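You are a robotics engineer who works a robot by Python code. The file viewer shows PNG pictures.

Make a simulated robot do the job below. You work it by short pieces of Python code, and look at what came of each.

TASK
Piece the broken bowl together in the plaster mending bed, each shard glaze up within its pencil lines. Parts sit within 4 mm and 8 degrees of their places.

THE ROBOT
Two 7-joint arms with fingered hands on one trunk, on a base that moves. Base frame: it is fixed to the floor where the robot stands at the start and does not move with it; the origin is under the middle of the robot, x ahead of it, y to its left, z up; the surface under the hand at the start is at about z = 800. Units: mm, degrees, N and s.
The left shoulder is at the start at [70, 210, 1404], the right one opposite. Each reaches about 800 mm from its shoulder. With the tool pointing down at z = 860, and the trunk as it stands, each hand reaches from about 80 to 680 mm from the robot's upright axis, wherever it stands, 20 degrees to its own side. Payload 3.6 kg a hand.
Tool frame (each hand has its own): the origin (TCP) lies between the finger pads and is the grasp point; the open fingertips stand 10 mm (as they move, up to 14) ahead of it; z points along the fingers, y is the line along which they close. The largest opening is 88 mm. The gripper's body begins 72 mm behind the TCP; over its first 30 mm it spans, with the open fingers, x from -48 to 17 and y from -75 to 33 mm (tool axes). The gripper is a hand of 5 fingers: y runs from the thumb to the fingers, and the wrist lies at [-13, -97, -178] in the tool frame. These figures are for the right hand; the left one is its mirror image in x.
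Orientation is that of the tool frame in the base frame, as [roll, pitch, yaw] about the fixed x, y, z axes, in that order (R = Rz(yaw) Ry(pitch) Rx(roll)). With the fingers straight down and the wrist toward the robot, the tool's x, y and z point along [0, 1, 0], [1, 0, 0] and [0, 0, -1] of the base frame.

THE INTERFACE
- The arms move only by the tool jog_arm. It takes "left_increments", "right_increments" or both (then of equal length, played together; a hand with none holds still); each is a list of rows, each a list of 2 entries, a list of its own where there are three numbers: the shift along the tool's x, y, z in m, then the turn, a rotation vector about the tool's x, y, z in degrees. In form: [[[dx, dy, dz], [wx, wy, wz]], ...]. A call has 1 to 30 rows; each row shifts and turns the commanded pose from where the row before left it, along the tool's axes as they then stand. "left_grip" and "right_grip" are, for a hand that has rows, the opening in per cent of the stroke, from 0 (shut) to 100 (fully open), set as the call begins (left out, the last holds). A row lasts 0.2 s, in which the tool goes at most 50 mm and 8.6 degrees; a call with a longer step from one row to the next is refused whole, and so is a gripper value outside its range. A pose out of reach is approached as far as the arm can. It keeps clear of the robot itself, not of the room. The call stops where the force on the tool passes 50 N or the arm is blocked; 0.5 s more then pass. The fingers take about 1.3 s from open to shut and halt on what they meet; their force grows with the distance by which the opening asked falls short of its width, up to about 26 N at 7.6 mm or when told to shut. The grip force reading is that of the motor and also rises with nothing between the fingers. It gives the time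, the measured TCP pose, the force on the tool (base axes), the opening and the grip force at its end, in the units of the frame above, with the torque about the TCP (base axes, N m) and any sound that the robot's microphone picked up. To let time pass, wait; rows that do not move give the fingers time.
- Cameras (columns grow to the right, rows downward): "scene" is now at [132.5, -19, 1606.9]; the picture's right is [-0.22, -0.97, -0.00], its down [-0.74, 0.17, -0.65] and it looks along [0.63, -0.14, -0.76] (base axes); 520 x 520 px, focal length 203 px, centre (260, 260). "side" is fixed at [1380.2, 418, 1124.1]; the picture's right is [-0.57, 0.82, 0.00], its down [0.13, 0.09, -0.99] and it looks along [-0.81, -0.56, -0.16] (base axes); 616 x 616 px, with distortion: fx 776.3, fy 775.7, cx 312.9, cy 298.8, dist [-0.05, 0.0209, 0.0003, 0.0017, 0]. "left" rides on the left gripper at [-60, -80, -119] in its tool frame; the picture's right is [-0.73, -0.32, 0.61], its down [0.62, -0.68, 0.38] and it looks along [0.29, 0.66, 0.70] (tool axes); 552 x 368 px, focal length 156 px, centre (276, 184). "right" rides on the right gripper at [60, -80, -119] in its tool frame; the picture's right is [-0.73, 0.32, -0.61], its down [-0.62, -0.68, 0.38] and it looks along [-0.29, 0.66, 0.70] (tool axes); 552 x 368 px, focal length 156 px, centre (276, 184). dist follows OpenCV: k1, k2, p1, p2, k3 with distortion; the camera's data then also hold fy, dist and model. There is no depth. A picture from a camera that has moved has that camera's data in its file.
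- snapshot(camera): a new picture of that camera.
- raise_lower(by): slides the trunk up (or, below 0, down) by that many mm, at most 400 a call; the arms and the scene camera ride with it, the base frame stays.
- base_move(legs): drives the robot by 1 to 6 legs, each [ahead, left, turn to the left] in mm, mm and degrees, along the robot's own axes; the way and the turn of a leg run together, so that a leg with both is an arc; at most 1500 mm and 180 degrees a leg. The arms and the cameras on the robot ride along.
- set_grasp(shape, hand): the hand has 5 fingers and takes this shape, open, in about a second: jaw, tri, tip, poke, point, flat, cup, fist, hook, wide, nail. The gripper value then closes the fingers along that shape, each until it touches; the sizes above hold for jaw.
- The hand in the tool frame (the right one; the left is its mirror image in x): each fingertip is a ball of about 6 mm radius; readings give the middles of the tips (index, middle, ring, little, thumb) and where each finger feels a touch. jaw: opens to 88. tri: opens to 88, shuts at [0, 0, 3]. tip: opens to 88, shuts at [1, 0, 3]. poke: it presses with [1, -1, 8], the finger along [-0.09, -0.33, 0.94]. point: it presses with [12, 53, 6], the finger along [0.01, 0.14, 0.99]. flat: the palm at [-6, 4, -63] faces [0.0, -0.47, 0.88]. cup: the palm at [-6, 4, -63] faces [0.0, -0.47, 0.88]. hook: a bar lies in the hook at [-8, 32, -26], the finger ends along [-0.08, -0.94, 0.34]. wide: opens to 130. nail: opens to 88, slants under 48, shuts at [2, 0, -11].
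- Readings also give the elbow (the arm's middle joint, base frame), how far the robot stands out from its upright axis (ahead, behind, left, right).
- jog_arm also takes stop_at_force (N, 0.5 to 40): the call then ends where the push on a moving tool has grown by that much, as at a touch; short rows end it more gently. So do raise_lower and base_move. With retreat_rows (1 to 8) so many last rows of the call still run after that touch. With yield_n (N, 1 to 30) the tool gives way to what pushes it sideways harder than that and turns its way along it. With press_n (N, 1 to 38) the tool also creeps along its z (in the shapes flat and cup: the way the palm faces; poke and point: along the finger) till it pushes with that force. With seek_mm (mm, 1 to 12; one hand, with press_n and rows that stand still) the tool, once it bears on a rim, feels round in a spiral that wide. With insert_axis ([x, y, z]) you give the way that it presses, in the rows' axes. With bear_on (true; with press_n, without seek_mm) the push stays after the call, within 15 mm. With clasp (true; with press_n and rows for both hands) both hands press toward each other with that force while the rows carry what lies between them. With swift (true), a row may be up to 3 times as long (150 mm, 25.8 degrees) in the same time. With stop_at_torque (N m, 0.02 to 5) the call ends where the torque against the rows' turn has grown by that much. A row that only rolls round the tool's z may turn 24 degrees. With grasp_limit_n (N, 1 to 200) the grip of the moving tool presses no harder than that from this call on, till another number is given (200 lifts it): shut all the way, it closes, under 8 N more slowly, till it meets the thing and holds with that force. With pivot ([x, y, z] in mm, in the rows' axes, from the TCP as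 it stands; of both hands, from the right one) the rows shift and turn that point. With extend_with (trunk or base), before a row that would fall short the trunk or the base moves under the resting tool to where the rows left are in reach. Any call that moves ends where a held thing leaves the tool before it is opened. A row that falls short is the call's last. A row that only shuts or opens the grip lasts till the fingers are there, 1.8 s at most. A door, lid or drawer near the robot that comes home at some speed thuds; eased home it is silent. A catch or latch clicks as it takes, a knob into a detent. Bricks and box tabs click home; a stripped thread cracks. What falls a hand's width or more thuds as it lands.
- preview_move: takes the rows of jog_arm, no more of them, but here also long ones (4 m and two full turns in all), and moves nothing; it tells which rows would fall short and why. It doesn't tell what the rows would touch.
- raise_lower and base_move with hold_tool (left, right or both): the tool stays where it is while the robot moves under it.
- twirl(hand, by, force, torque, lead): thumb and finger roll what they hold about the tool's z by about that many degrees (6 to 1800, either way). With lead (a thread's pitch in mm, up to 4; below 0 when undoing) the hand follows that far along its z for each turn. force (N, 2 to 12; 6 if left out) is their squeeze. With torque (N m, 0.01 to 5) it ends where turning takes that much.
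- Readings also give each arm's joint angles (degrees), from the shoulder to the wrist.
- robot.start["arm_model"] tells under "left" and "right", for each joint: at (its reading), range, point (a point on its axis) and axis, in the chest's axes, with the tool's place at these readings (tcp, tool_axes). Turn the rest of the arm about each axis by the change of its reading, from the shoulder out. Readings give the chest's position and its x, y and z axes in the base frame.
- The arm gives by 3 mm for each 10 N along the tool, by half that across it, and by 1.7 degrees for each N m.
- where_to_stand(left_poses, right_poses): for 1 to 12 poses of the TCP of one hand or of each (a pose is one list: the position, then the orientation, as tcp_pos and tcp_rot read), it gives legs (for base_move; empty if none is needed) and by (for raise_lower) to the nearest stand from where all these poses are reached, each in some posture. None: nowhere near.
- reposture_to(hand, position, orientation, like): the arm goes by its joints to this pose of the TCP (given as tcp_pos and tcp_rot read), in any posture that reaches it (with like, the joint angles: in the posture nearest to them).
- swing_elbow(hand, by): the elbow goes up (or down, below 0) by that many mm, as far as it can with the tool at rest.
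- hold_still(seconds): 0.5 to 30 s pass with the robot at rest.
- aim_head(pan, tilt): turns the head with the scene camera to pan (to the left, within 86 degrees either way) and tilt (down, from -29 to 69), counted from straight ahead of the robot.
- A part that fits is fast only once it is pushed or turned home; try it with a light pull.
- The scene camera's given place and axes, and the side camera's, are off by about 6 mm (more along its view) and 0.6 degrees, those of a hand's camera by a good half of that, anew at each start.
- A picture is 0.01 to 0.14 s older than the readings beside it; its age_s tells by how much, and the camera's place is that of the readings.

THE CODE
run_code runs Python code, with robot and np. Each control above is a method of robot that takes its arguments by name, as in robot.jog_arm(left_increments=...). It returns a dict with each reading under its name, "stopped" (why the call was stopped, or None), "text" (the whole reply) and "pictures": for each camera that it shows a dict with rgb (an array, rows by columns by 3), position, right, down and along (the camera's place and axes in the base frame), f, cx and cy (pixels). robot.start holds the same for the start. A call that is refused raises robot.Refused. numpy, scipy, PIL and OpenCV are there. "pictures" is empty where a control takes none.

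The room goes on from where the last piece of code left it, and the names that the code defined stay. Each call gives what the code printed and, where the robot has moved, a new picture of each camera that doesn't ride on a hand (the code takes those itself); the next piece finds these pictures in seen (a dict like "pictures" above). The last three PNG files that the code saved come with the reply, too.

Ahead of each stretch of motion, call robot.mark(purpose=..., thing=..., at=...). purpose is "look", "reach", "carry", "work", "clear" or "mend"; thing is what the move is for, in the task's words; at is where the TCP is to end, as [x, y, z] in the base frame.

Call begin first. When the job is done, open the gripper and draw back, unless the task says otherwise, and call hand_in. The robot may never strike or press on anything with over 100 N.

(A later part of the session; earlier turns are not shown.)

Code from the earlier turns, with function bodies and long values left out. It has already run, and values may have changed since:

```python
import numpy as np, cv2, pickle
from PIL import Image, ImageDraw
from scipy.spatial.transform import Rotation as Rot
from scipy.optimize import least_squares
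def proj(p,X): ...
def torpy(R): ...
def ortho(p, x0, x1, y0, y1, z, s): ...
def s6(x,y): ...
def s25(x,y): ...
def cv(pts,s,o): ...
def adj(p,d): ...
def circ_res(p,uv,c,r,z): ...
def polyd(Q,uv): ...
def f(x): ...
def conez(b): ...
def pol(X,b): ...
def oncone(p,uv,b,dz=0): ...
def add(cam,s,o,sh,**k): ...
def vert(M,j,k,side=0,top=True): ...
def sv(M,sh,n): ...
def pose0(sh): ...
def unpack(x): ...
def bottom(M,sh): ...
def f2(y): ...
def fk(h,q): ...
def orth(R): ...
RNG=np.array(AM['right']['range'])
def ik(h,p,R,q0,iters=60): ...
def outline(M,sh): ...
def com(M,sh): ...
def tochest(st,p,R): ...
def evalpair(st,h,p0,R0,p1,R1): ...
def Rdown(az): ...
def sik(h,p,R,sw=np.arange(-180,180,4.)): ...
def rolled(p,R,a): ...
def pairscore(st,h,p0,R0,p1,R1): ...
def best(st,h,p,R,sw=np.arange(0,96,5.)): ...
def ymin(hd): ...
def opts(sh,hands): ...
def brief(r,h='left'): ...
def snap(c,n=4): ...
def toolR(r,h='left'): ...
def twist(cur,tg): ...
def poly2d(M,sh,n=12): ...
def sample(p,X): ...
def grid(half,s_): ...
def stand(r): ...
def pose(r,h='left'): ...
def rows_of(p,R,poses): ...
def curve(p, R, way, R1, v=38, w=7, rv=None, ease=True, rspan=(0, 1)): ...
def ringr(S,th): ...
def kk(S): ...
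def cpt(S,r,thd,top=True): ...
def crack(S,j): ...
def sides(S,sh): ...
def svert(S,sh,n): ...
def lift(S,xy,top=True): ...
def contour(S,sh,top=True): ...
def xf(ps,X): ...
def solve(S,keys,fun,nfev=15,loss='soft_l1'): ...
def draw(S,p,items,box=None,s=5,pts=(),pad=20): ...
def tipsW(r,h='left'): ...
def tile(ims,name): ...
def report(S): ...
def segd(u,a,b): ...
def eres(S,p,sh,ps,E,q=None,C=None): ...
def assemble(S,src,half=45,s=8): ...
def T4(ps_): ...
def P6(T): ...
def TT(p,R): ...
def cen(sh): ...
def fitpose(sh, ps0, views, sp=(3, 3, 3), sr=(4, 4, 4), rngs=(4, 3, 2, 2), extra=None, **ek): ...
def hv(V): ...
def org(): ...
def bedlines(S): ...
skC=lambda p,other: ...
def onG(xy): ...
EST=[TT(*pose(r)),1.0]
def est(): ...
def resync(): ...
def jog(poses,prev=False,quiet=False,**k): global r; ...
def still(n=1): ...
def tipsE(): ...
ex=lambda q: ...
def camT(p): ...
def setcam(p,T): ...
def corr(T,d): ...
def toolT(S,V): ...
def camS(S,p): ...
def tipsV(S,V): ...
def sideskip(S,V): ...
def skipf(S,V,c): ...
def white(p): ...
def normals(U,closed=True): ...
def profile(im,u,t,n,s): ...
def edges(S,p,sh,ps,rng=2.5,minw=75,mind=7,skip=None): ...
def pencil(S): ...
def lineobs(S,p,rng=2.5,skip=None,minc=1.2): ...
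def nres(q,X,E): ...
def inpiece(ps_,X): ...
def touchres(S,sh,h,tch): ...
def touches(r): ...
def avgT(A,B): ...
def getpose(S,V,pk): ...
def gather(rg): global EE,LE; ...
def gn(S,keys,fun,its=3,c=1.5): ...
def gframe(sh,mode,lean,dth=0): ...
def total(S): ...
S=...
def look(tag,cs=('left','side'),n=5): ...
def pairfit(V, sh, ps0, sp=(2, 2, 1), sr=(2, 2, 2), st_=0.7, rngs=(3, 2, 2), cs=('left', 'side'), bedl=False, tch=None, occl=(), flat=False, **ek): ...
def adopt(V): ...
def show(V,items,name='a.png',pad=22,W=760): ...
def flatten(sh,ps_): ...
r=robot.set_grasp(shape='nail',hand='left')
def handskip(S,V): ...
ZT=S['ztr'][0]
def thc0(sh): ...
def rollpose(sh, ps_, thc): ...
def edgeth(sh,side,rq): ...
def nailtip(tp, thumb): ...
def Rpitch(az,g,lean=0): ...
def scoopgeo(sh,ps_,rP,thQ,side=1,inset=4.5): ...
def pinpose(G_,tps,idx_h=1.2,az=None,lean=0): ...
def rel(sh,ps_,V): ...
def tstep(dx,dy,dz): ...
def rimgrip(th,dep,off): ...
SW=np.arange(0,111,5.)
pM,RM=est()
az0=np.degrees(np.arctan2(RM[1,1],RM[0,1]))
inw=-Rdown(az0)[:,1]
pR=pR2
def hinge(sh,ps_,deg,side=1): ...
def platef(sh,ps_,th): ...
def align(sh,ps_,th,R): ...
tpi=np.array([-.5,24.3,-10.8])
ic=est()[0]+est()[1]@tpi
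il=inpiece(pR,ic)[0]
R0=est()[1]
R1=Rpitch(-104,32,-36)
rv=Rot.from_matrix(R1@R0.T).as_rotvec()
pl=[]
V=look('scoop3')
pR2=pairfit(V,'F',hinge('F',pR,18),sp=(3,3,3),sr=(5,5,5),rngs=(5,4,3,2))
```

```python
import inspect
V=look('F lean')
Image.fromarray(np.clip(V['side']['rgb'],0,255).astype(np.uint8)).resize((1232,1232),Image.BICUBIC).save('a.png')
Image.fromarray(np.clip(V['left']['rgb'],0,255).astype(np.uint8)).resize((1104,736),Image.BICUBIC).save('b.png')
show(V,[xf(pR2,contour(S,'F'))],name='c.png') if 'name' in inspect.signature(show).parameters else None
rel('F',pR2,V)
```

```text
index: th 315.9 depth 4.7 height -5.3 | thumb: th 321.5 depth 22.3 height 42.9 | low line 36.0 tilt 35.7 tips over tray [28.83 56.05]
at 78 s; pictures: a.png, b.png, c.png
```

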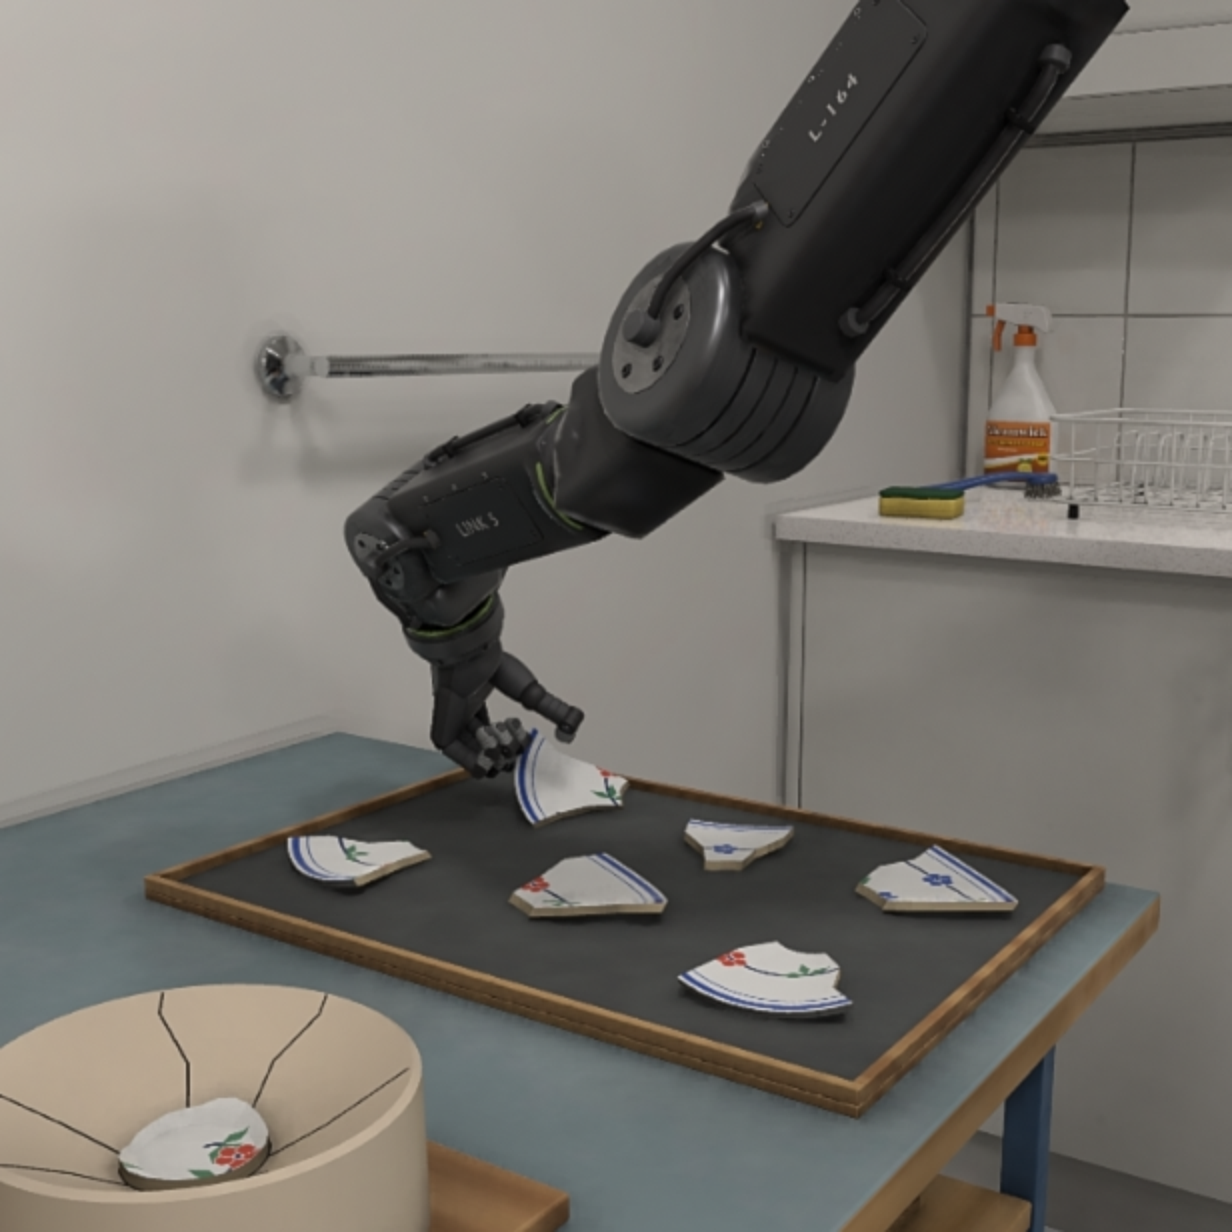

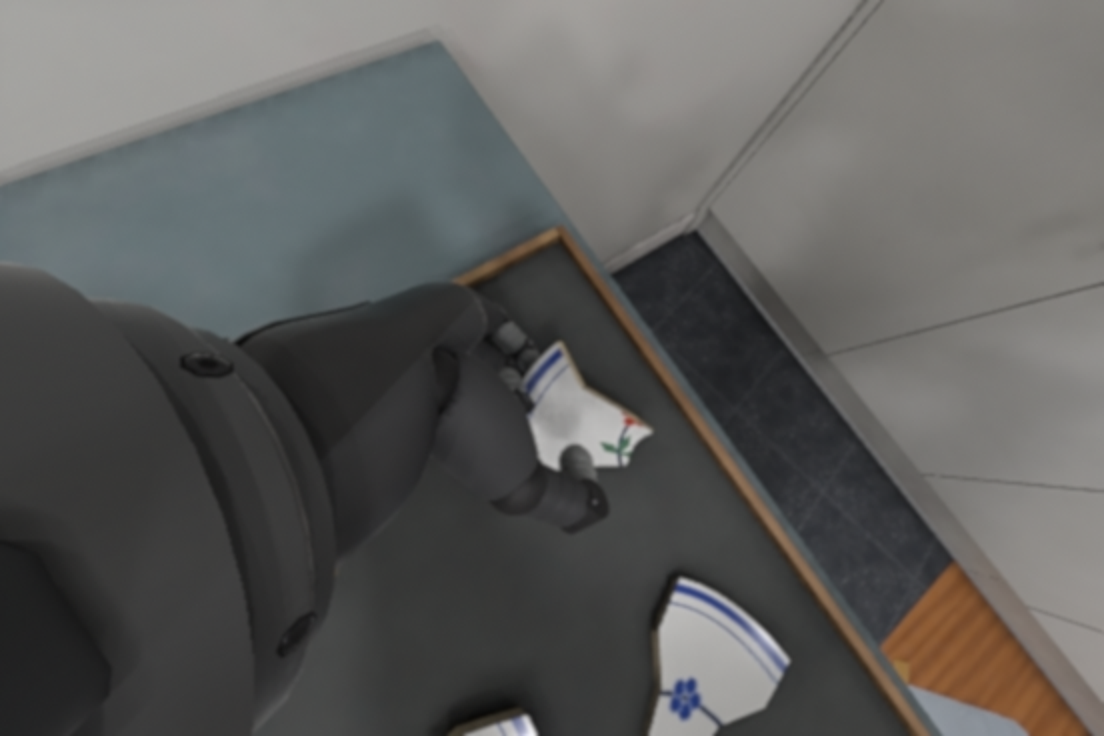

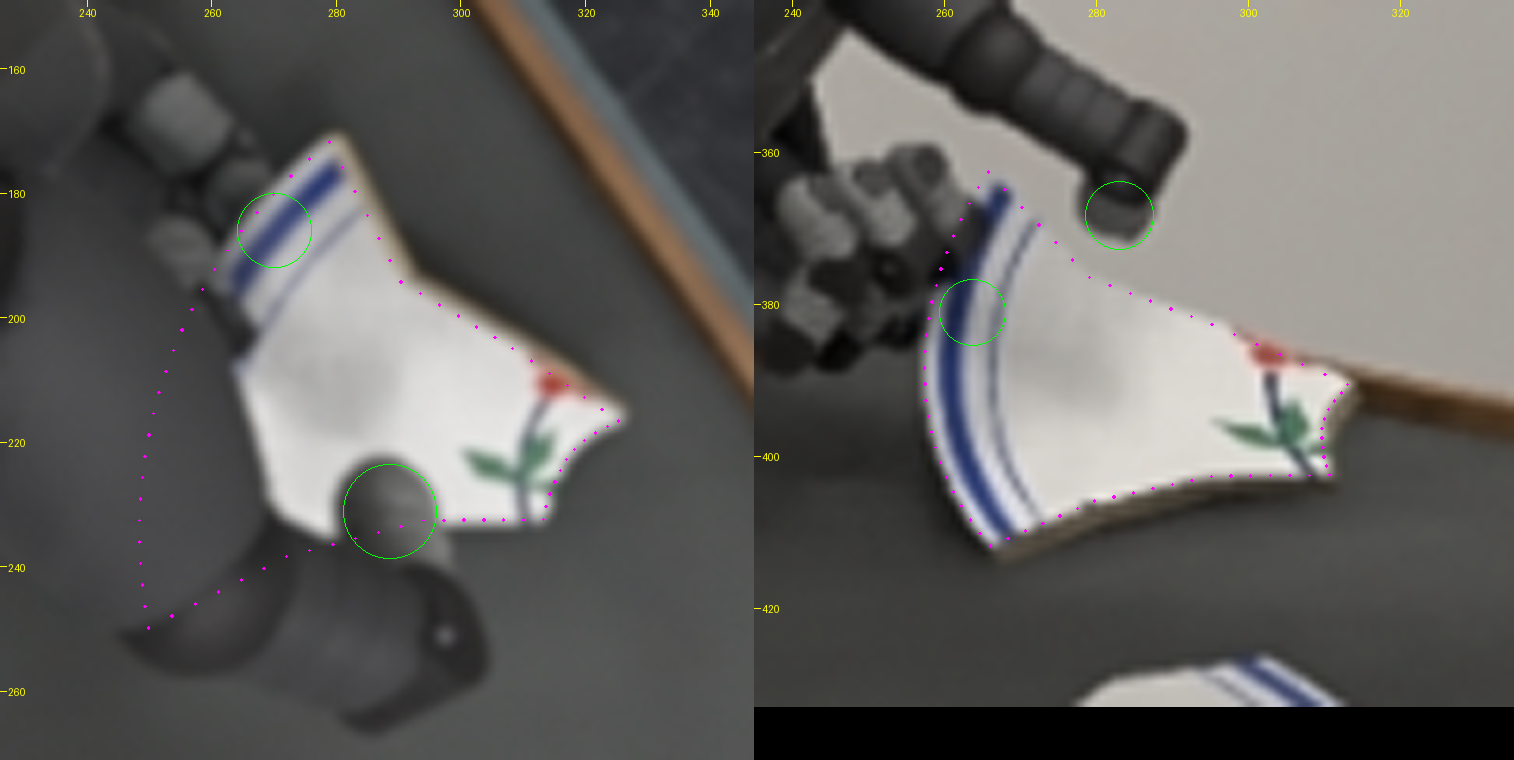

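```python
p,R=est()
ps_=[(p+R@np.array([0,17.5*k/7,0.6*k/7]),R) for k in range(1,8)]
print(jog(ps_,prev=True))
robot.mark(purpose='reach',thing='shard of the bowl (pinch its rim)',at=ps_[-1][0].round().tolist())
jog(ps_+[ps_[-1]],left_grip=0,grasp_limit_n=4)
V=look('F pinch'); pF3=pairfit(V,'F',pR2,sp=(3,3,3),sr=(5,5,5),rngs=(4,3,2)); rel('F',pF3,V); show(V,[xf(pF3,contour(S,'F'))],name='a.png'); print(align('F',pF3,316,est()[1]))
```

```text
every row is in reach
left fingertips at the last pose, as now bent (base frame): [[554.0, -244.0, 827.0], [580.0, -235.0, 858.0], [596.0, -235.0, 857.0], [608.0, -237.0, 857.0], [566.0, -201.0, 854.0]]
t 80.1 stop None pos [555.9, -217.3, 833.3] rot [-142.2, 30.0, 6.7] F [0.9, -0.4, -0.4] T [0.03, 0.0, 0.01] w 1.7 ff 4.2
  q [25.4, 28.5, 14.9, 34.4, 51.4, -61.9, 7.7] tips [-3.1, 4.2, -10.9] [-2.2, -11.7, -12.9] base [651.0, 433.0, -139.0] chest [647.0, 430.5, 1358.1] {'left_touch': [[-2.2, 0.8, -11.7], None, None, None, [1.2, -7.5, -6.0]]}
  err [ 1.55 -0.84  0.81] [-0.02  0.04 -0.14] rows 8 meanF None
fit F shift [0.67 1.85 0.31] turn [-1.05  0.42  2.  ] tool [-0.28  0.13  0.21  0.    0.    0.  ] n [43, 46]  rms 0.56
index: th 313.7 depth 6.3 height -3.8 | thumb: th 314.7 depth 9.4 height 11.9 | low line 37.6 tilt 36.2 tips over tray [32.27 41.63]
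(np.float64(19.26403272593814), np.float64(12.584285510449677))
at 80 s; pictures: scene, side, a.png
```

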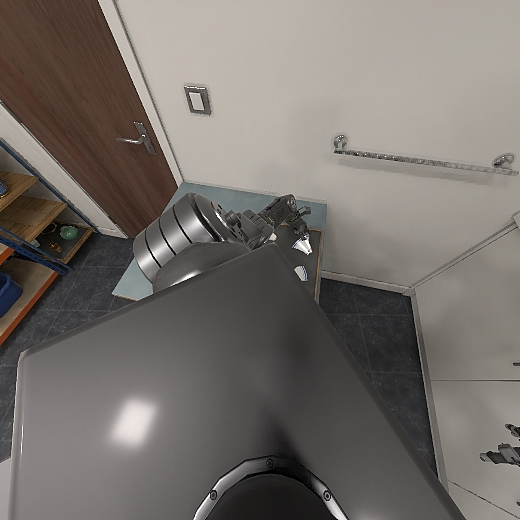

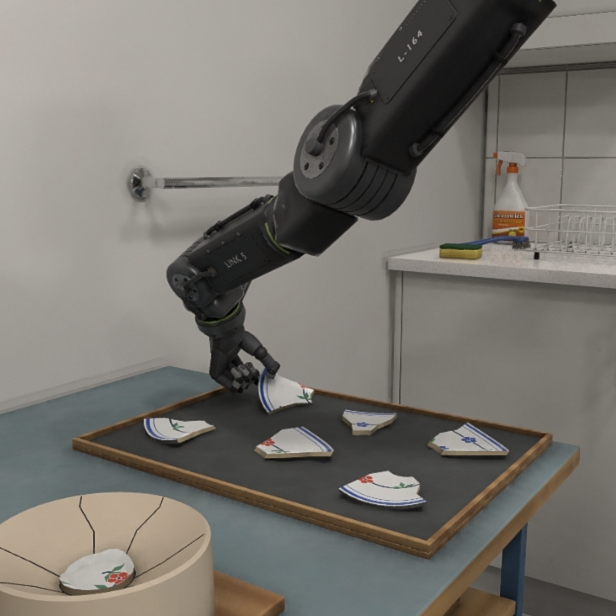

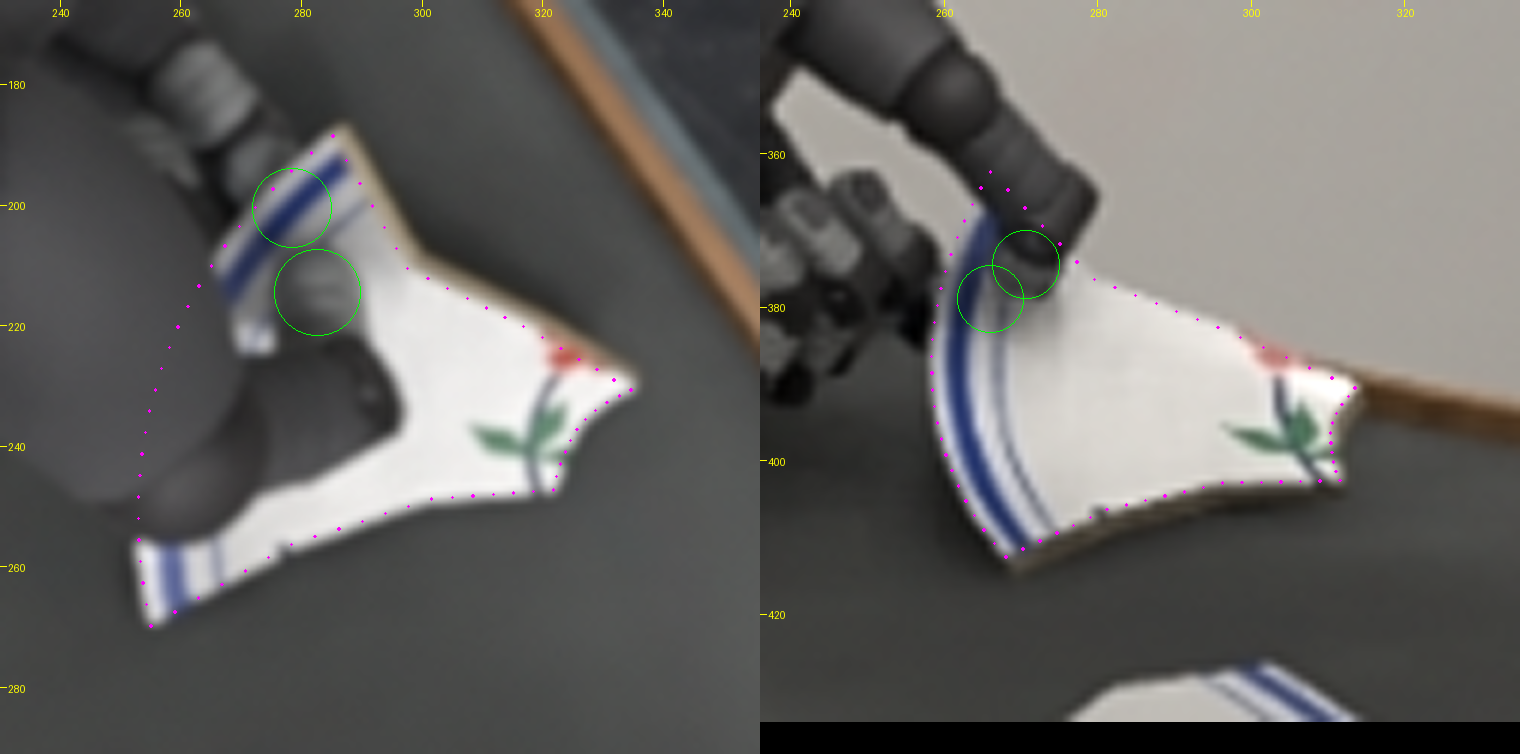

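```python
p,R=est()
ps_=[(p+np.array([0.5*k,1.2*k,z]),R) for k,z in enumerate([2,6,11,17,23,28])]
robot.mark(purpose='carry',thing='shard of the bowl (lift from the tray)',at=ps_[-1][0].round().tolist())
jog(ps_,left_grip=0,grasp_limit_n=11)
V=look('F lift'); 
g0=P6(TT(np.array([2.5,6,28.]),np.eye(3))@T4(pF3))
show(V,[xf(g0,contour(S,'F'))],name='a.png',pad=40)
```

```text
t 81.9 stop None pos [556.3, -210.1, 859.8] rot [-142.3, 30.0, 6.5] F [-0.2, 0.2, 0.4] T [-0.01, -0.01, 0.02] w 0.1 ff 10.7
  q [18.5, 28.7, 15.8, 49.7, 50.7, -67.6, 16.0] tips [-3.8, 3.3, -10.9] [-2.5, -11.7, -10.8] base [651.0, 432.9, -139.0] chest [647.0, 430.3, 1358.1] {'left_touch': [[-1.3, -2.7, -8.1], None, None, None, [-1.3, -7.3, -8.7]]}
  err [-0.82  0.51 -0.88] [-0.11  0.03 -0.22] rows 6 meanF None
at 82 s; pictures: scene, side, a.png
```

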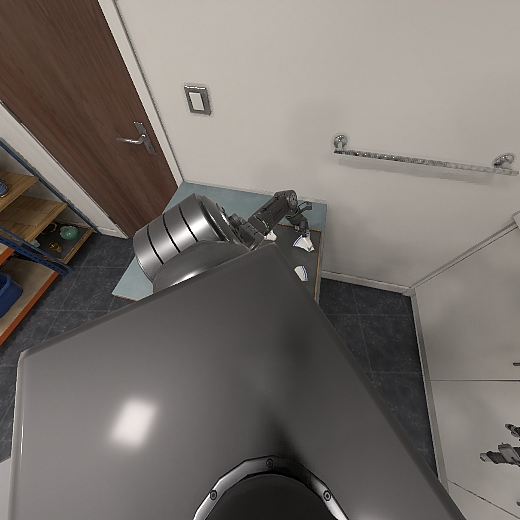

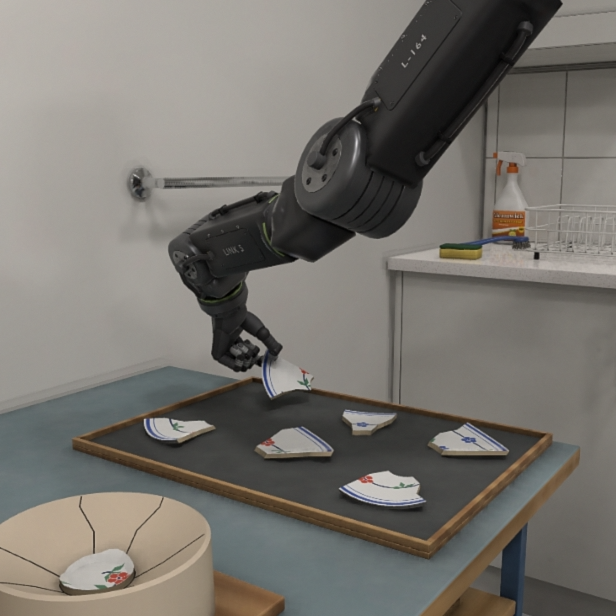

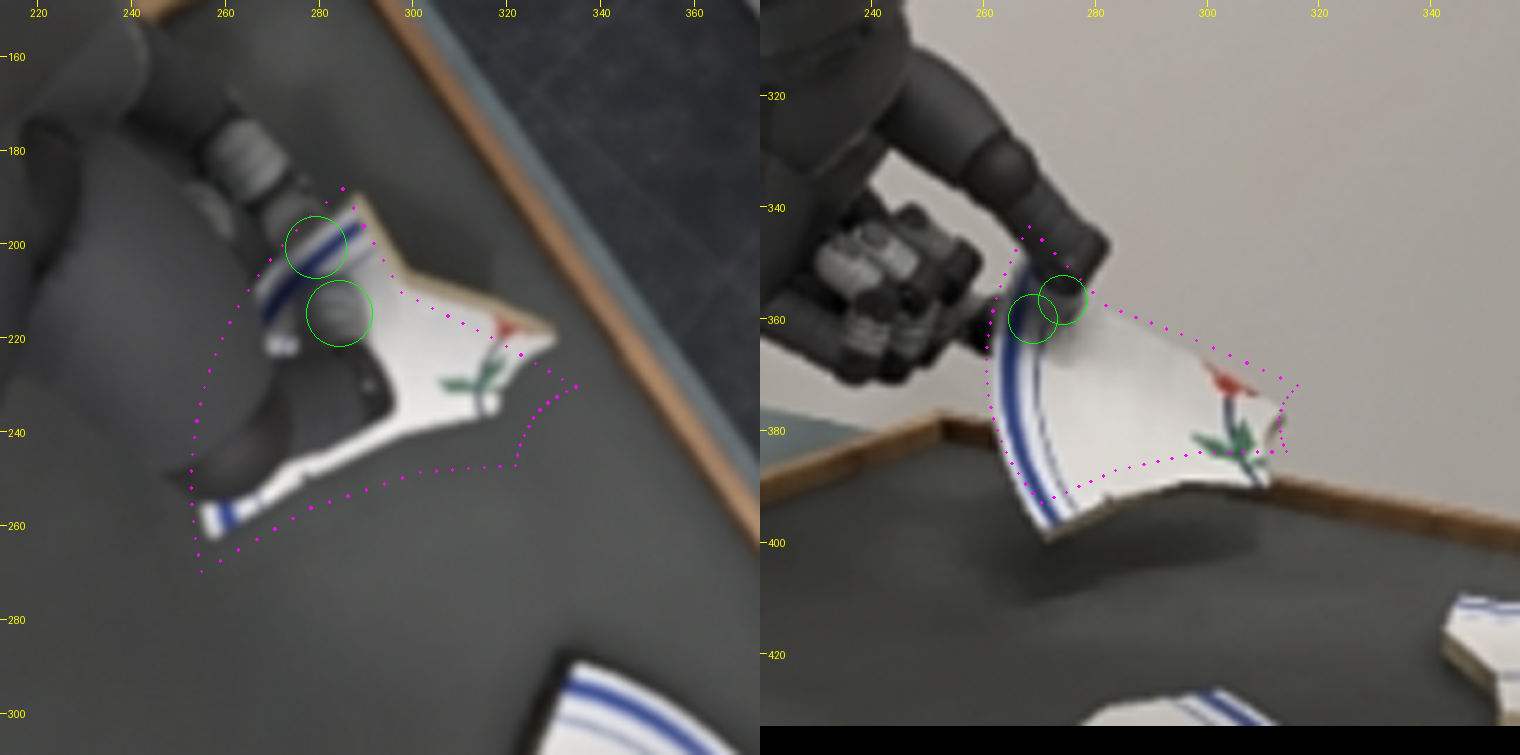

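```python
def aligned(sh,ps_,th,Tt):
    s_,t_,n_=platef(sh,ps_,th); y_=Tt[:3,1]; ax=np.cross(-n_,y_); ang=np.arctan2(np.linalg.norm(ax),-y_@n_)
    Rr=Rot.from_rotvec(ax/np.linalg.norm(ax)*ang).as_matrix(); c=Tt[:3,3]+Tt[:3,:3]@np.array([-2,-4,-10.])
    return P6(TT(c-Rr@c,Rr)@T4(ps_))
g1=aligned('F',g0,314,EST[0])
pF4=pairfit(V,'F',g1,sp=(3,3,3),sr=(6,6,6),rngs=(5,3,2,2)); rel('F',pF4,V); show(V,[xf(pF4,contour(S,'F'))],name='a.png'); print(align('F',pF4,316,est()[1]))
hF=P6(np.linalg.inv(toolT(S,V))@T4(pF4)); print(inpiece(hF,touches(r)), 'lowest',xf(pF4,contour(S,'F',False))[:,2].min()-ZT)
def bowlcoords(X):
    rr=np.hypot(X[:,0],X[:,1]); th=np.degrees(np.arctan2(X[:,1],X[:,0]))%360; a=np.arctan(kk(S))
    h=(X[:,2]-(rr-20)*kk(S))*np.cos(a); dep=(S['m'][0]-rr)*np.cos(a)+((S['m'][0]-20)*kk(S)-X[:,2])*np.sin(a); return np.c_[th,dep,h,rr,X[:,2]]
print(bowlcoords(inpiece(hF,touches(r)))); print(bowlcoords(inpiece(hF,np.array(r['left_fingertips']))))
```

```text
fit F shift [-4.7   1.04  1.31] turn [-3.6  -1.74  1.03] tool [-6.03 -0.09  1.07  0.02 -0.    0.01] n [27, 42]  rms 1.42
index: th 313.5 depth 9.6 height -7.3 | thumb: th 314.2 depth 8.5 height 7.7 | low line 68.4 tilt 42.2 tips over tray [61.68 68.94]
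(np.float64(3.7324906224056202), np.float64(11.201156000323536))
[[ 57.6  -55.42  34.93]
 [ 56.35 -54.35  39.26]] lowest 11.734315225291539
[[316.11  12.38  -1.8   79.93  34.93]
 [316.04  11.49   2.75  78.29  39.26]]
[[314.06  10.47  -7.95  84.78  30.7 ]
 [316.07 -29.69  -5.35 117.57  54.03]
 [322.08 -37.18  -3.01 122.72  59.96]
 [325.57 -45.01  -4.29 130.05  62.99]
 [314.89   9.37   7.02  77.85  44.01]]
at 82 s; pictures: a.png
```

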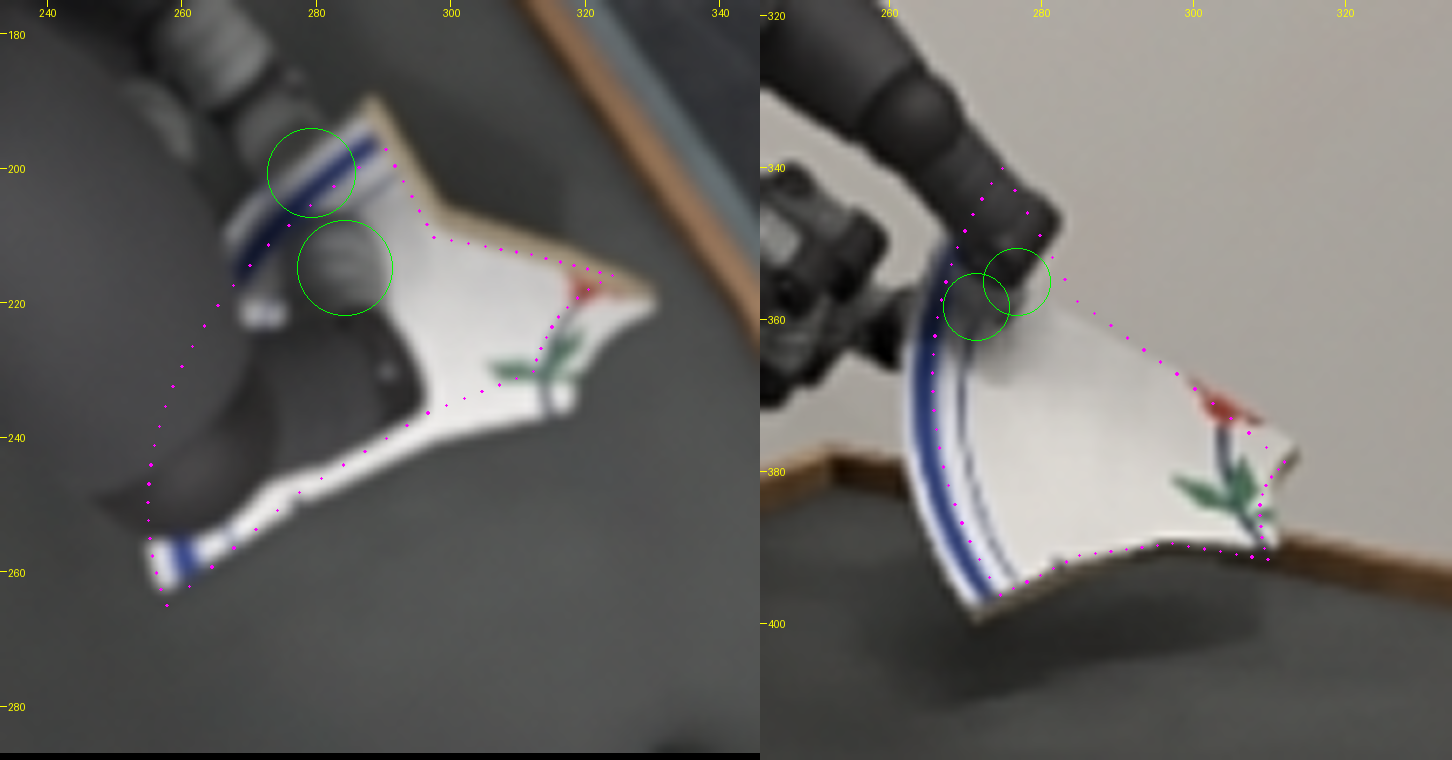

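```python
def ptfit(V,sh,ps0,obs):
    def fn(x): return np.concatenate([proj(camS(S,V[c]),xf(x,svert(S,sh,n)[None]))[0]-np.array(uv) for c,n,uv in obs])
    s=least_squares(fn,ps0); print('pt res',s.fun); return s.x
S.pop(V['id'],None)
g2=ptfit(V,'F',g1,[('left','Rr',(287.5,191.5)),('left','Ri',(330,219.9)),('left','Li',(318,236)),('left','Lr',(257.2,262.4)),('side','Lr',(271.4,398.5)),('side','Li',(311,389.7)),('side','Ri',(313.3,377.5))])
pF4=pairfit(V,'F',g2,sp=(3,3,3),sr=(4,4,4),rngs=(2.5,2,2)); show(V,[xf(pF4,contour(S,'F'))],name='a.png'); print(align('F',pF4,316,est()[1]))
hF=P6(np.linalg.inv(toolT(S,V))@T4(pF4)); print('lowest',xf(pF4,contour(S,'F',False))[:,2].min()-ZT)
print(bowlcoords(inpiece(hF,touches(r)))); print(bowlcoords(inpiece(hF,np.array(r['left_fingertips']))))
```

```text
pt res [-0.13 -0.1  -0.15  0.74 -0.48 -0.68  0.52  0.09 -0.27 -0.2   0.36  0.29  0.19 -0.45]
fit F shift [0.86 0.18 0.83] turn [-1.25  0.21  0.08] tool [ 0.01 -0.19  0.18  0.    0.01  0.01] n [39, 45]  rms 0.51
(np.float64(6.3808148067526265), np.float64(12.996137535010222))
lowest 16.7280588517699
[[316.39  11.39   0.49  79.57  37.39]
 [316.25  11.31   5.12  77.19  41.38]]
[[314.35   8.54  -5.3   85.03  33.97]
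 [315.6  -30.63   4.32 113.29  62.75]
 [321.76 -37.84   8.15 117.41  69.8 ]
 [325.35 -45.89   8.3  124.17  74.16]
 [314.97  10.02   9.66  75.9   45.92]]
at 82 s; pictures: a.png
```

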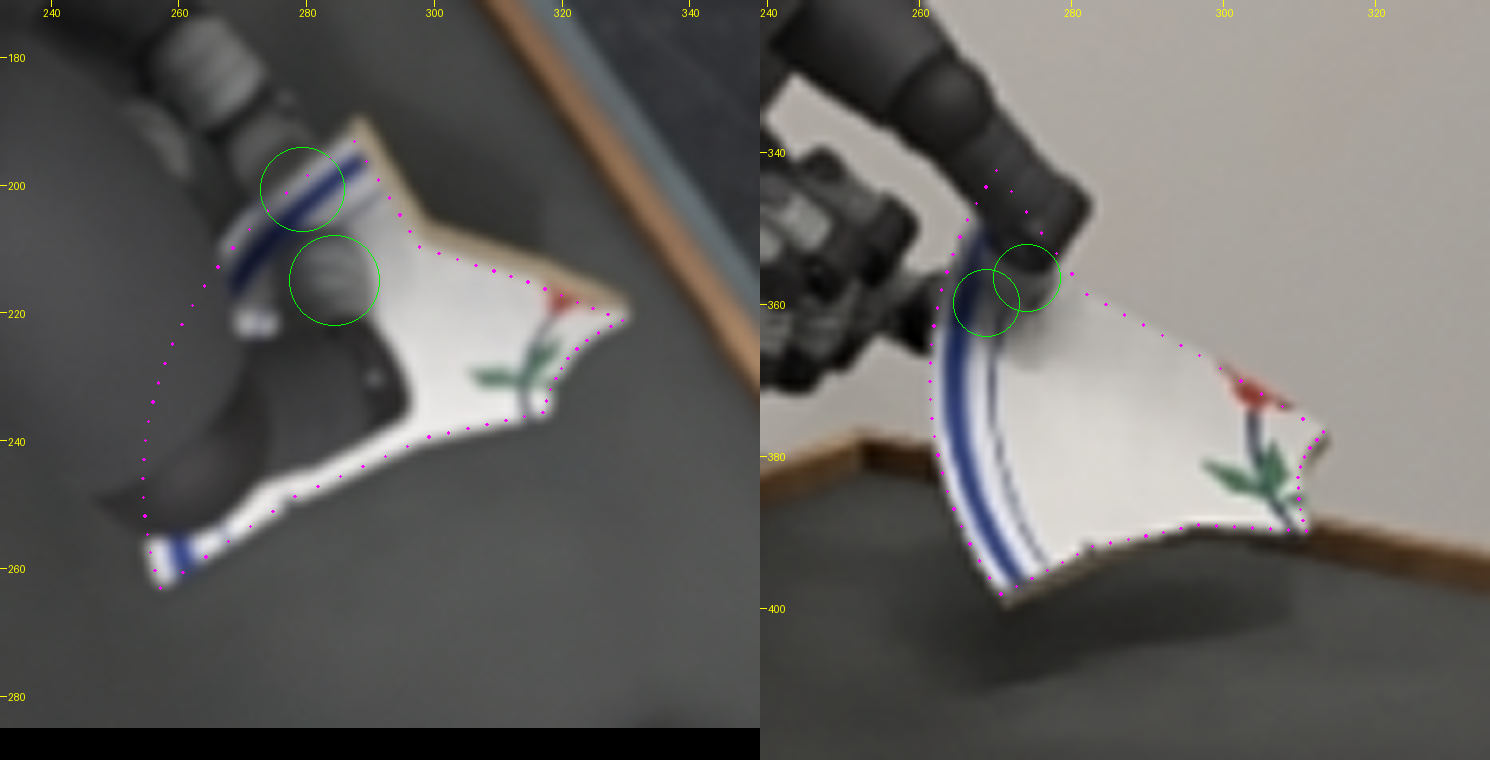

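```python
adopt(V)
Tbowl=TT(org(),np.eye(3)); TF=Tbowl@np.linalg.inv(T4(hF)); print(TF[:3,3],torpy(TF[:3,:3]))
print(RNG); print({k:S['p'+k] for k in 'ABCDE'})
import io,contextlib
def quiet(f,*a,**k):
    with contextlib.redirect_stdout(io.StringIO()): return f(*a,**k)
tps57=[[-1,34.3,-6.3],0,0,0,[0,-34.7,-5.8]]
PICK={}
for sh in 'ABCDE':
    ps_=S['p'+sh]; thP=edgeth(sh,1,62)-np.degrees(5/62); rl,tl,rr,tr=sides(S,sh)
    thQ=max(thP-40,tr[3]+7)
    G_=scoopgeo(sh,ps_,62,thQ,1,5); p1,R1,g=pinpose(G_,tps57,1.8)
    R2=Rpitch(G_['az'],32,-36); idx=G_['Qb']+[0,0,20]; p2=idx-R2@np.array([-2,7,-11.])
    Tp=Tbowl@rimgrip(thQ+2,8.5,13)
    PICK[sh]=dict(P=[(p1,R1),(p2,R2)],L=(Tp[:3,3],Tp[:3,:3]),thQ=thQ)
    print(sh,'edges',tl[3],tr[3],'thQ',thQ,'p1',p1,'g',g,'place',Tp[:3,3])
print(Tbowl@rimgrip(314.5,8.5,13)); print(TF)
```

```text
[1104.85  -41.55  868.48] [-127.22   -8.6    36.15]
[[ -66.  170.]
 [ -23.  147.]
 [-147.  147.]
 [   2.  144.]
 [-164.  164.]
 [ -81.   81.]
 [-172.  172.]]
{'A': array([ -0.74,   0.06,  -2.5 , 673.86,  56.07, 819.54]), 'B': array([   0.34,   -0.59,   -2.09,  745.58, -111.99,  819.35]), 'C': array([  -0.42,    0.52,   -2.04,  666.59, -203.37,  819.46]), 'D': array([ -0.63,   0.04,   1.8 , 621.25,  40.11, 819.13]), 'E': array([  0.26,  -0.5 ,  -0.21, 627.73, -34.4 , 819.72])}
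thP 543.6 D 65.3 az -39.8 off-radial 38.0 gap 10.0
A edges 550.3191598386748 492.01381225231245 thQ 503.63976189659616 p1 [756.96  73.87 812.3 ] g 3.059589082048226 place [987.44  46.6  872.76]
thP 304.0 D 65.3 az 104.0 off-radial 38.0 gap 10.0
B edges 301.78969801253027 235.70596205896047 thQ 264.01199810899556 p1 [667.63 -77.98 812.3 ] g 3.059589082048226 place [1045.66  -63.83  872.76]
thP 482.7 D 65.3 az -72.6 off-radial 38.0 gap 10.0
C edges 491.50322248581296 428.7563924436766 thQ 442.72616792189723 p1 [ 746.07 -233.5   812.3 ] g 3.059589082048226 place [1052.34   79.89  872.76]
thP 423.7 D 65.3 az 93.9 off-radial 38.0 gap 10.0
D edges 428.2458026771771 363.1354891781571 thQ 383.69139441915826 p1 [550.59  87.49 812.3 ] g 3.059589082048226 place [1111.91   41.47  872.76]
thP 233.5 D 61.3 az 152.0 off-radial 36.5 gap 7.9
E edges 235.19537229246103 190.82974960517421 thQ 197.82974960517421 p1 [545.78 -63.89 812.3 ] g 3.059589082048226 place [981.4  -18.65 872.76]
[[   0.83    0.37   -0.42 1100.35]
 [   0.55   -0.38    0.75  -41.48]
 [   0.12   -0.85   -0.51  872.76]
 [   0.      0.      0.      1.  ]]
[[   0.8     0.45   -0.4  1104.85]
 [   0.58   -0.42    0.7   -41.55]
 [   0.15   -0.79   -0.6   868.48]
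 [   0.      0.      0.      1.  ]]
at 82 s; pictures: none, as the robot has not moved
```

```python
import time
t0=time.time()
SWs=np.arange(0,96,12.)
def mg(st,poses,h='left'): return min(best(st,h,p_,R_,SWs)[0] for p_,R_ in poses)
hds=list(range(-170,-19,15)); xs=list(range(450,1301,75))
def table(poses,name,zs=(1400,1340),dy=(0,80)):
    print(name,' x:',xs)
    for hd in hds:
        print('%5d'%hd,' '.join('%4d'%max(mg((x,ymin(hd)+d,hd,z),poses) for z in zs for d in dy) for x in xs))
table([(TF[:3,3],TF[:3,:3])],'F place')
print(time.time()-t0)
for sh in 'AC':
    table(PICK[sh]['P'],sh+' pick'); table([PICK[sh]['L']],sh+' place')
print(time.time()-t0)
```

```text
F place  x: [450, 525, 600, 675, 750, 825, 900, 975, 1050, 1125, 1200, 1275]
 -170 -283 -219 -157  -98    1    5    5    4    4    7   11   14
 -155 -242 -180 -121  -66    0    3    4    4    6    9   13   15
 -140 -207 -148  -93    0    5    3    5    5    8   11   14   15
 -125 -181 -125  -74   -1    4    4    5    7    9   12   14   15
 -110 -165 -112  -65   -1    4    4    6    8   10   12   13    8
  -95 -158 -109  -65   -1    5    5    6    8   10   12    6  -65
  -80 -190 -144 -104  -71    0    0    0    1    3  -55  -84 -120
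  -65 -245 -203 -166 -136 -113  -97  -90  -92 -103 -121 -148 -181
  -50 -302 -262 -227 -197 -174 -159 -151 -151 -159 -175 -198 -227
  -35 -355 -314 -279 -249 -224 -207 -197 -194 -199 -211 -230 -256
  -20 -399 -357 -319 -287 -260 -239 -226 -219 -220 -227 -242 -264
0.27402210235595703
A pick  x: [450, 525, 600, 675, 750, 825, 900, 975, 1050, 1125, 1200, 1275]
 -170    2    0   -6   -3   -7   -1   -4   -7   -5    0   -2  -99
 -155    6    5    3    7    2    0   -6   -4    0   -4  -86 -150
 -140   19   18   13    7    4   -3   -4    0   -5  -74 -137 -202
 -125   25   17   11    6    0   -3    0   -2  -58 -120 -184 -250
 -110   22   16   11    5    0    0   -4  -14  -97 -159 -224 -290
  -95   22   16   10    4    1   -3  -12  -66 -126 -189 -254 -321
  -80   20   14   10    6   -1  -11  -27  -99 -158 -220 -284 -349
  -65   19   13    7    2   -7  -22  -79 -132 -188 -248 -310 -374
  -50   16    8    1   -7  -20  -62 -106 -155 -208 -265 -324 -386
  -35    1   -3  -10  -19  -33  -79 -118 -163 -213 -267 -324 -383
  -20  -60  -15  -19  -25  -52  -79 -114 -155 -201 -252 -306 -363
A place  x: [450, 525, 600, 675, 750, 825, 900, 975, 1050, 1125, 1200, 1275]
 -170    8   13    7    3   -1   -5    8    8    1    0    0    1
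 -155   19   14   10    6    9   12   12    5    1    0    1    5
 -140   27   21   17   18   19   16    7    4    2    2    5    8
 -125   27   27   25   24   18   11    6    4    4    6    5   -6
 -110   35   33   30   23   15   10    6    5    7    2   -7  -75
  -95   40   34   28   21   14   10    8    8    2   -9  -29 -106
  -80   39   35   29   23   18   15   11    3   -7  -22  -79 -140
  -65   39   35   29   23   18   12    4   -5  -20  -61 -115 -173
  -50   29   29   25   19   12    3   -6  -19  -37  -89 -140 -194
  -35  -58    5    5    2   -2  -10  -18  -30  -62 -103 -149 -200
  -20  -98  -62  -13  -12  -15  -19  -25  -33  -63  -99 -141 -188
C pick  x: [450, 525, 600, 675, 750, 825, 900, 975, 1050, 1125, 1200, 1275]
 -170 -120  -75   14   22   25   29   25   25   16  -51  -99 -152
 -155  -99  -59   21   30   23   22   18   19  -53  -99 -150 -205
 -140  -86  -53   21   27   23   20   21  -58 -101 -150 -203 -260
 -125  -82  -55   14   21   21   13  -62 -102 -148 -199 -254 -311
 -110  -87  -65  -52    1  -53  -67 -100 -143 -191 -242 -298 -356
  -95  -97  -78  -69  -69  -77  -95 -132 -176 -224 -277 -332 -391
  -80 -146 -131 -124 -125 -135 -152 -185 -227 -274 -325 -379 -436
  -65 -214 -200 -194 -195 -204 -220 -244 -283 -327 -375 -426 -480
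  -50 -275 -261 -254 -254 -261 -274 -294 -324 -365 -410 -458 -510
  -35 -325 -309 -300 -297 -301 -311 -328 -351 -385 -427 -472 -521
  -20 -359 -341 -328 -322 -322 -329 -342 -361 -385 -424 -466 -513
C place  x: [450, 525, 600, 675, 750, 825, 900, 975, 1050, 1125, 1200, 1275]
 -170 -180 -112    4    4   -3   -6   -7   -9   -9   17   21   14
 -155 -128  -61   12    7    0   -4   -3    5   14   24   17   15
 -140  -80   13   20   14   12   12   12   18   28   20   18   18
 -125   11   20   24   22   20   20   23   33   25   21   20   22
 -110   19   29   27   28   28   22   36   30   25   23   20   12
  -95   22   32   36   40   28   31   35   30   26   20   11   -2
  -80   23   33   38   41   33   37   37   30   21   12    0  -14
  -65   17   29   38   41   38   34   33   24   13    2  -10  -27
  -50  -77   21   32   35   35   28   21   13    2   -8  -20  -41
  -35 -124  -75   13   17   17   13    7    0   -7  -16  -26  -59
  -20 -168 -117  -72   -3    0    0   -3   -7  -12  -18  -26  -54
1.7936122417449951
at 82 s; pictures: none, as the robot has not moved
```

```python
print(ymin(-139),ymin(-125),ymin(-110))
for st in [(750,432,-139,1400),(800,432,-139,1400),(900,432,-139,1400),(1050,432,-139,1400),(750,430,-125,1400),(800,430,-125,1400),(800,420,-110,1400),(750,432,-139,1340),(800,432,-139,1300),(900,500,-125,1400)]:
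    m,q=best(st,'left',TF[:3,3],TF[:3,:3],np.arange(-30,120,3.)); print(st,'%.0f'%m,q)
print(robot.where_to_stand(left_poses=[TF[:3,3].tolist()+torpy(TF[:3,:3]).tolist()])['text'])
for sh in 'BDE':
    table(PICK[sh]['P'],sh+' pick'); table([PICK[sh]['L']],sh+' place')
```

```text
436.3999191977263 434.05470248320495 419.622659334505
(750, 432, -139, 1400) 17 [ -37.49   57.31    4.29   43.67   96.88  -63.99   25.08  117.     -9.05  470.46 -147.79]
(800, 432, -139, 1400) 19 [ -42.12   58.46    5.42   57.62   93.81  -61.6    37.92  117.    -16.95  473.98 -136.91]
(900, 432, -139, 1400) 24 [ -37.65   63.64   -4.72   73.58   90.47  -57.33   58.81  117.      6.05  484.85 -127.47]
(1050, 432, -139, 1400) 30 [   8.43   69.97  -57.     81.76   91.65  -50.63   83.82  117.    101.95  490.74 -124.52]
(750, 430, -125, 1400) 18 [  -5.93   65.34  -32.54   48.12   97.75  -63.24   33.05  117.     77.31  483.2  -144.12]
(800, 430, -125, 1400) 20 [  -4.55   67.33  -36.69   59.06   95.68  -60.87   44.45  117.     80.19  487.28 -135.9 ]
(800, 420, -110, 1400) 20 [  40.4    58.82  -85.57   55.3    99.42  -61.06   47.26  117.    188.22  458.17 -138.58]
(750, 432, -139, 1340) 9 [ -56.04   54.41   29.87   61.94   87.82  -71.95   33.45  108.    -56.57  469.14 -114.19]
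(800, 432, -139, 1300) 2 [-63.57  51.92  40.45  80.1   83.4  -77.45  46.56 102.   -78.62 464.45 -97.5 ]
(900, 500, -125, 1400) 19 [  35.05   59.25  -78.01   46.91  105.27  -62.13   49.08  117.    176.58  459.85 -145.1 ]
legs: [[-75.0, 75.0, 0.0]]
by: -200.0
B pick  x: [450, 525, 600, 675, 750, 825, 900, 975, 1050, 1125, 1200, 1275]
 -170   -2   -3   -4   -2   -2    0    0   -6  -83 -139 -198 -259
 -155   -3   -3   -3   -2   -1    0   -6  -81 -135 -193 -253 -316
 -140   -2   -3   -3   -2    0   -7  -81 -133 -188 -248 -309 -373
 -125   -2   -2   -2   -8   -7  -79 -128 -182 -239 -299 -361 -425
 -110  -10  -10   -9   -7  -74 -120 -171 -226 -284 -344 -406 -471
  -95   -9   -9  -50  -71 -106 -153 -205 -260 -318 -378 -441 -505
  -80  -91  -94 -107 -127 -157 -202 -252 -306 -362 -421 -482 -545
  -65 -160 -163 -174 -192 -218 -255 -302 -352 -406 -462 -521 -582
  -50 -218 -220 -229 -245 -267 -295 -337 -384 -435 -489 -545 -604
  -35 -263 -262 -267 -280 -299 -324 -355 -399 -447 -498 -552 -608
  -20 -290 -286 -287 -296 -311 -332 -359 -394 -439 -487 -539 -593
B place  x: [450, 525, 600, 675, 750, 825, 900, 975, 1050, 1125, 1200, 1275]
 -170 -194 -136  -81    2    5    5    1    0    0    0    1    3
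 -155 -160 -105  -55    5    2    3    0    0    0    1    2    3
 -140 -133  -83    2    5    0    0    1    1    0    1    2  -50
 -125 -116  -70    0    3    0   -1    0    0    1   -4  -54  -98
 -110 -108  -67   -1    3    0    0    0    0   -5  -56  -95 -140
  -95 -108  -71   -1   -5    2    1    1   -5  -54  -88 -129 -175
  -80 -149 -115  -89  -71  -61  -60  -69  -87 -112 -145 -184 -228
  -65 -212 -181 -157 -141 -132 -132 -139 -155 -178 -208 -244 -285
  -50 -272 -243 -219 -203 -193 -191 -197 -210 -230 -257 -289 -327
  -35 -325 -295 -270 -252 -240 -236 -238 -248 -264 -287 -316 -350
  -20 -365 -333 -306 -285 -270 -262 -261 -266 -279 -298 -323 -353
D pick  x: [450, 525, 600, 675, 750, 825, 900, 975, 1050, 1125, 1200, 1275]
 -170   -5   -1    4    6    6    5    3  -60 -123 -188 -254 -322
 -155   -4    0    3    4    4    2  -50 -112 -176 -242 -309 -378
 -140   -2    1    2    2    2   -4 -101 -164 -229 -296 -364 -433
 -125   -1    0    1    1   -5  -88 -149 -213 -279 -346 -415 -484
 -110   -1    0    0   -5  -69 -128 -190 -255 -321 -389 -457 -527
  -95   -1    0   -6  -20  -99 -159 -222 -287 -353 -420 -489 -558
  -80   -2   -8  -18  -81 -136 -195 -256 -319 -385 -451 -519 -587
  -65   -9  -55  -84 -121 -173 -229 -288 -349 -412 -477 -543 -610
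  -50  -85 -102 -127 -159 -199 -252 -308 -366 -427 -490 -554 -620
  -35 -120 -134 -155 -183 -217 -259 -312 -368 -427 -487 -550 -614
  -20 -140 -148 -164 -188 -218 -254 -298 -352 -408 -467 -528 -590
D place  x: [450, 525, 600, 675, 750, 825, 900, 975, 1050, 1125, 1200, 1275]
 -170 -304 -235 -167 -101   -2    7    7    3    3    9   13   21
 -155 -254 -186 -120  -56    5   10   13   13   17   20   26   29
 -140 -209 -143  -78    0    9   14   18   19   23   34   35   34
 -125 -171 -107   -1    7   12   18   23   29   35   39   40   40
 -110 -144  -82    1   10   15   21   26   33   37   40   41   34
  -95 -128  -68    5   12   17   23   29   35   37   36   31   19
  -80 -143  -86    4   13   18   24   30   35   36   27   17    3
  -65 -183 -129  -79    7   17   22   28   27   20   10   -1  -15
  -50 -231 -179 -132  -90  -54   13   12    7    0   -9  -21  -58
  -35 -280 -229 -182 -140 -104  -74  -53  -16  -20  -29  -59  -84
  -20 -326 -274 -225 -181 -143 -111  -86  -69  -61  -62  -73  -91
E pick  x: [450, 525, 600, 675, 750, 825, 900, 975, 1050, 1125, 1200, 1275]
 -170    0    1    4    7    8    5  -59 -107 -161 -218 -277 -340
 -155    0    3    5    7    3  -61 -108 -159 -214 -273 -334 -397
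 -140    1    3    5    1  -66 -110 -159 -212 -269 -329 -391 -454
 -125    2    0    0  -70 -111 -157 -209 -263 -321 -382 -444 -508
 -110   -3   -2  -72 -109 -152 -200 -252 -308 -366 -427 -489 -554
  -95   -3  -70 -102 -141 -185 -234 -287 -342 -401 -462 -524 -588
  -80 -102 -126 -157 -194 -237 -284 -335 -389 -446 -506 -567 -629
  -65 -169 -190 -219 -253 -293 -337 -385 -437 -491 -548 -607 -667
  -50 -222 -241 -266 -298 -334 -375 -420 -469 -521 -575 -632 -690
  -35 -260 -275 -297 -324 -357 -395 -437 -483 -532 -584 -638 -695
  -20 -278 -289 -307 -331 -360 -395 -434 -477 -523 -573 -625 -680
E place  x: [450, 525, 600, 675, 750, 825, 900, 975, 1050, 1125, 1200, 1275]
 -170   17   18   19   15   11    6    1   -1   -2   -1    0    2
 -155   19   24   18   14    8    3    0   -1   -1    0    3    0
 -140   26   24   16   10    5    2    0    0    0    4    3  -69
 -125   24   20   14    8    4    2    1    2    5    3  -61 -119
 -110   21   18   12    8    5    3    3    6    2  -50 -105 -163
  -95   19   18   12    8    6    5    5    1   -8  -83 -138 -197
  -80   23   15   10    6    4    4   -3  -15  -81 -130 -184 -240
  -65  -50   14    8    5    0  -11  -62  -95 -135 -180 -230 -284
  -50 -109  -88  -74  -70  -75  -88 -110 -139 -175 -217 -263 -313
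  -35 -159 -136 -121 -113 -114 -124 -141 -166 -198 -236 -278 -325
  -20 -197 -171 -152 -140 -137 -141 -154 -175 -202 -235 -274 -318
at 82 s; pictures: scene, side
```

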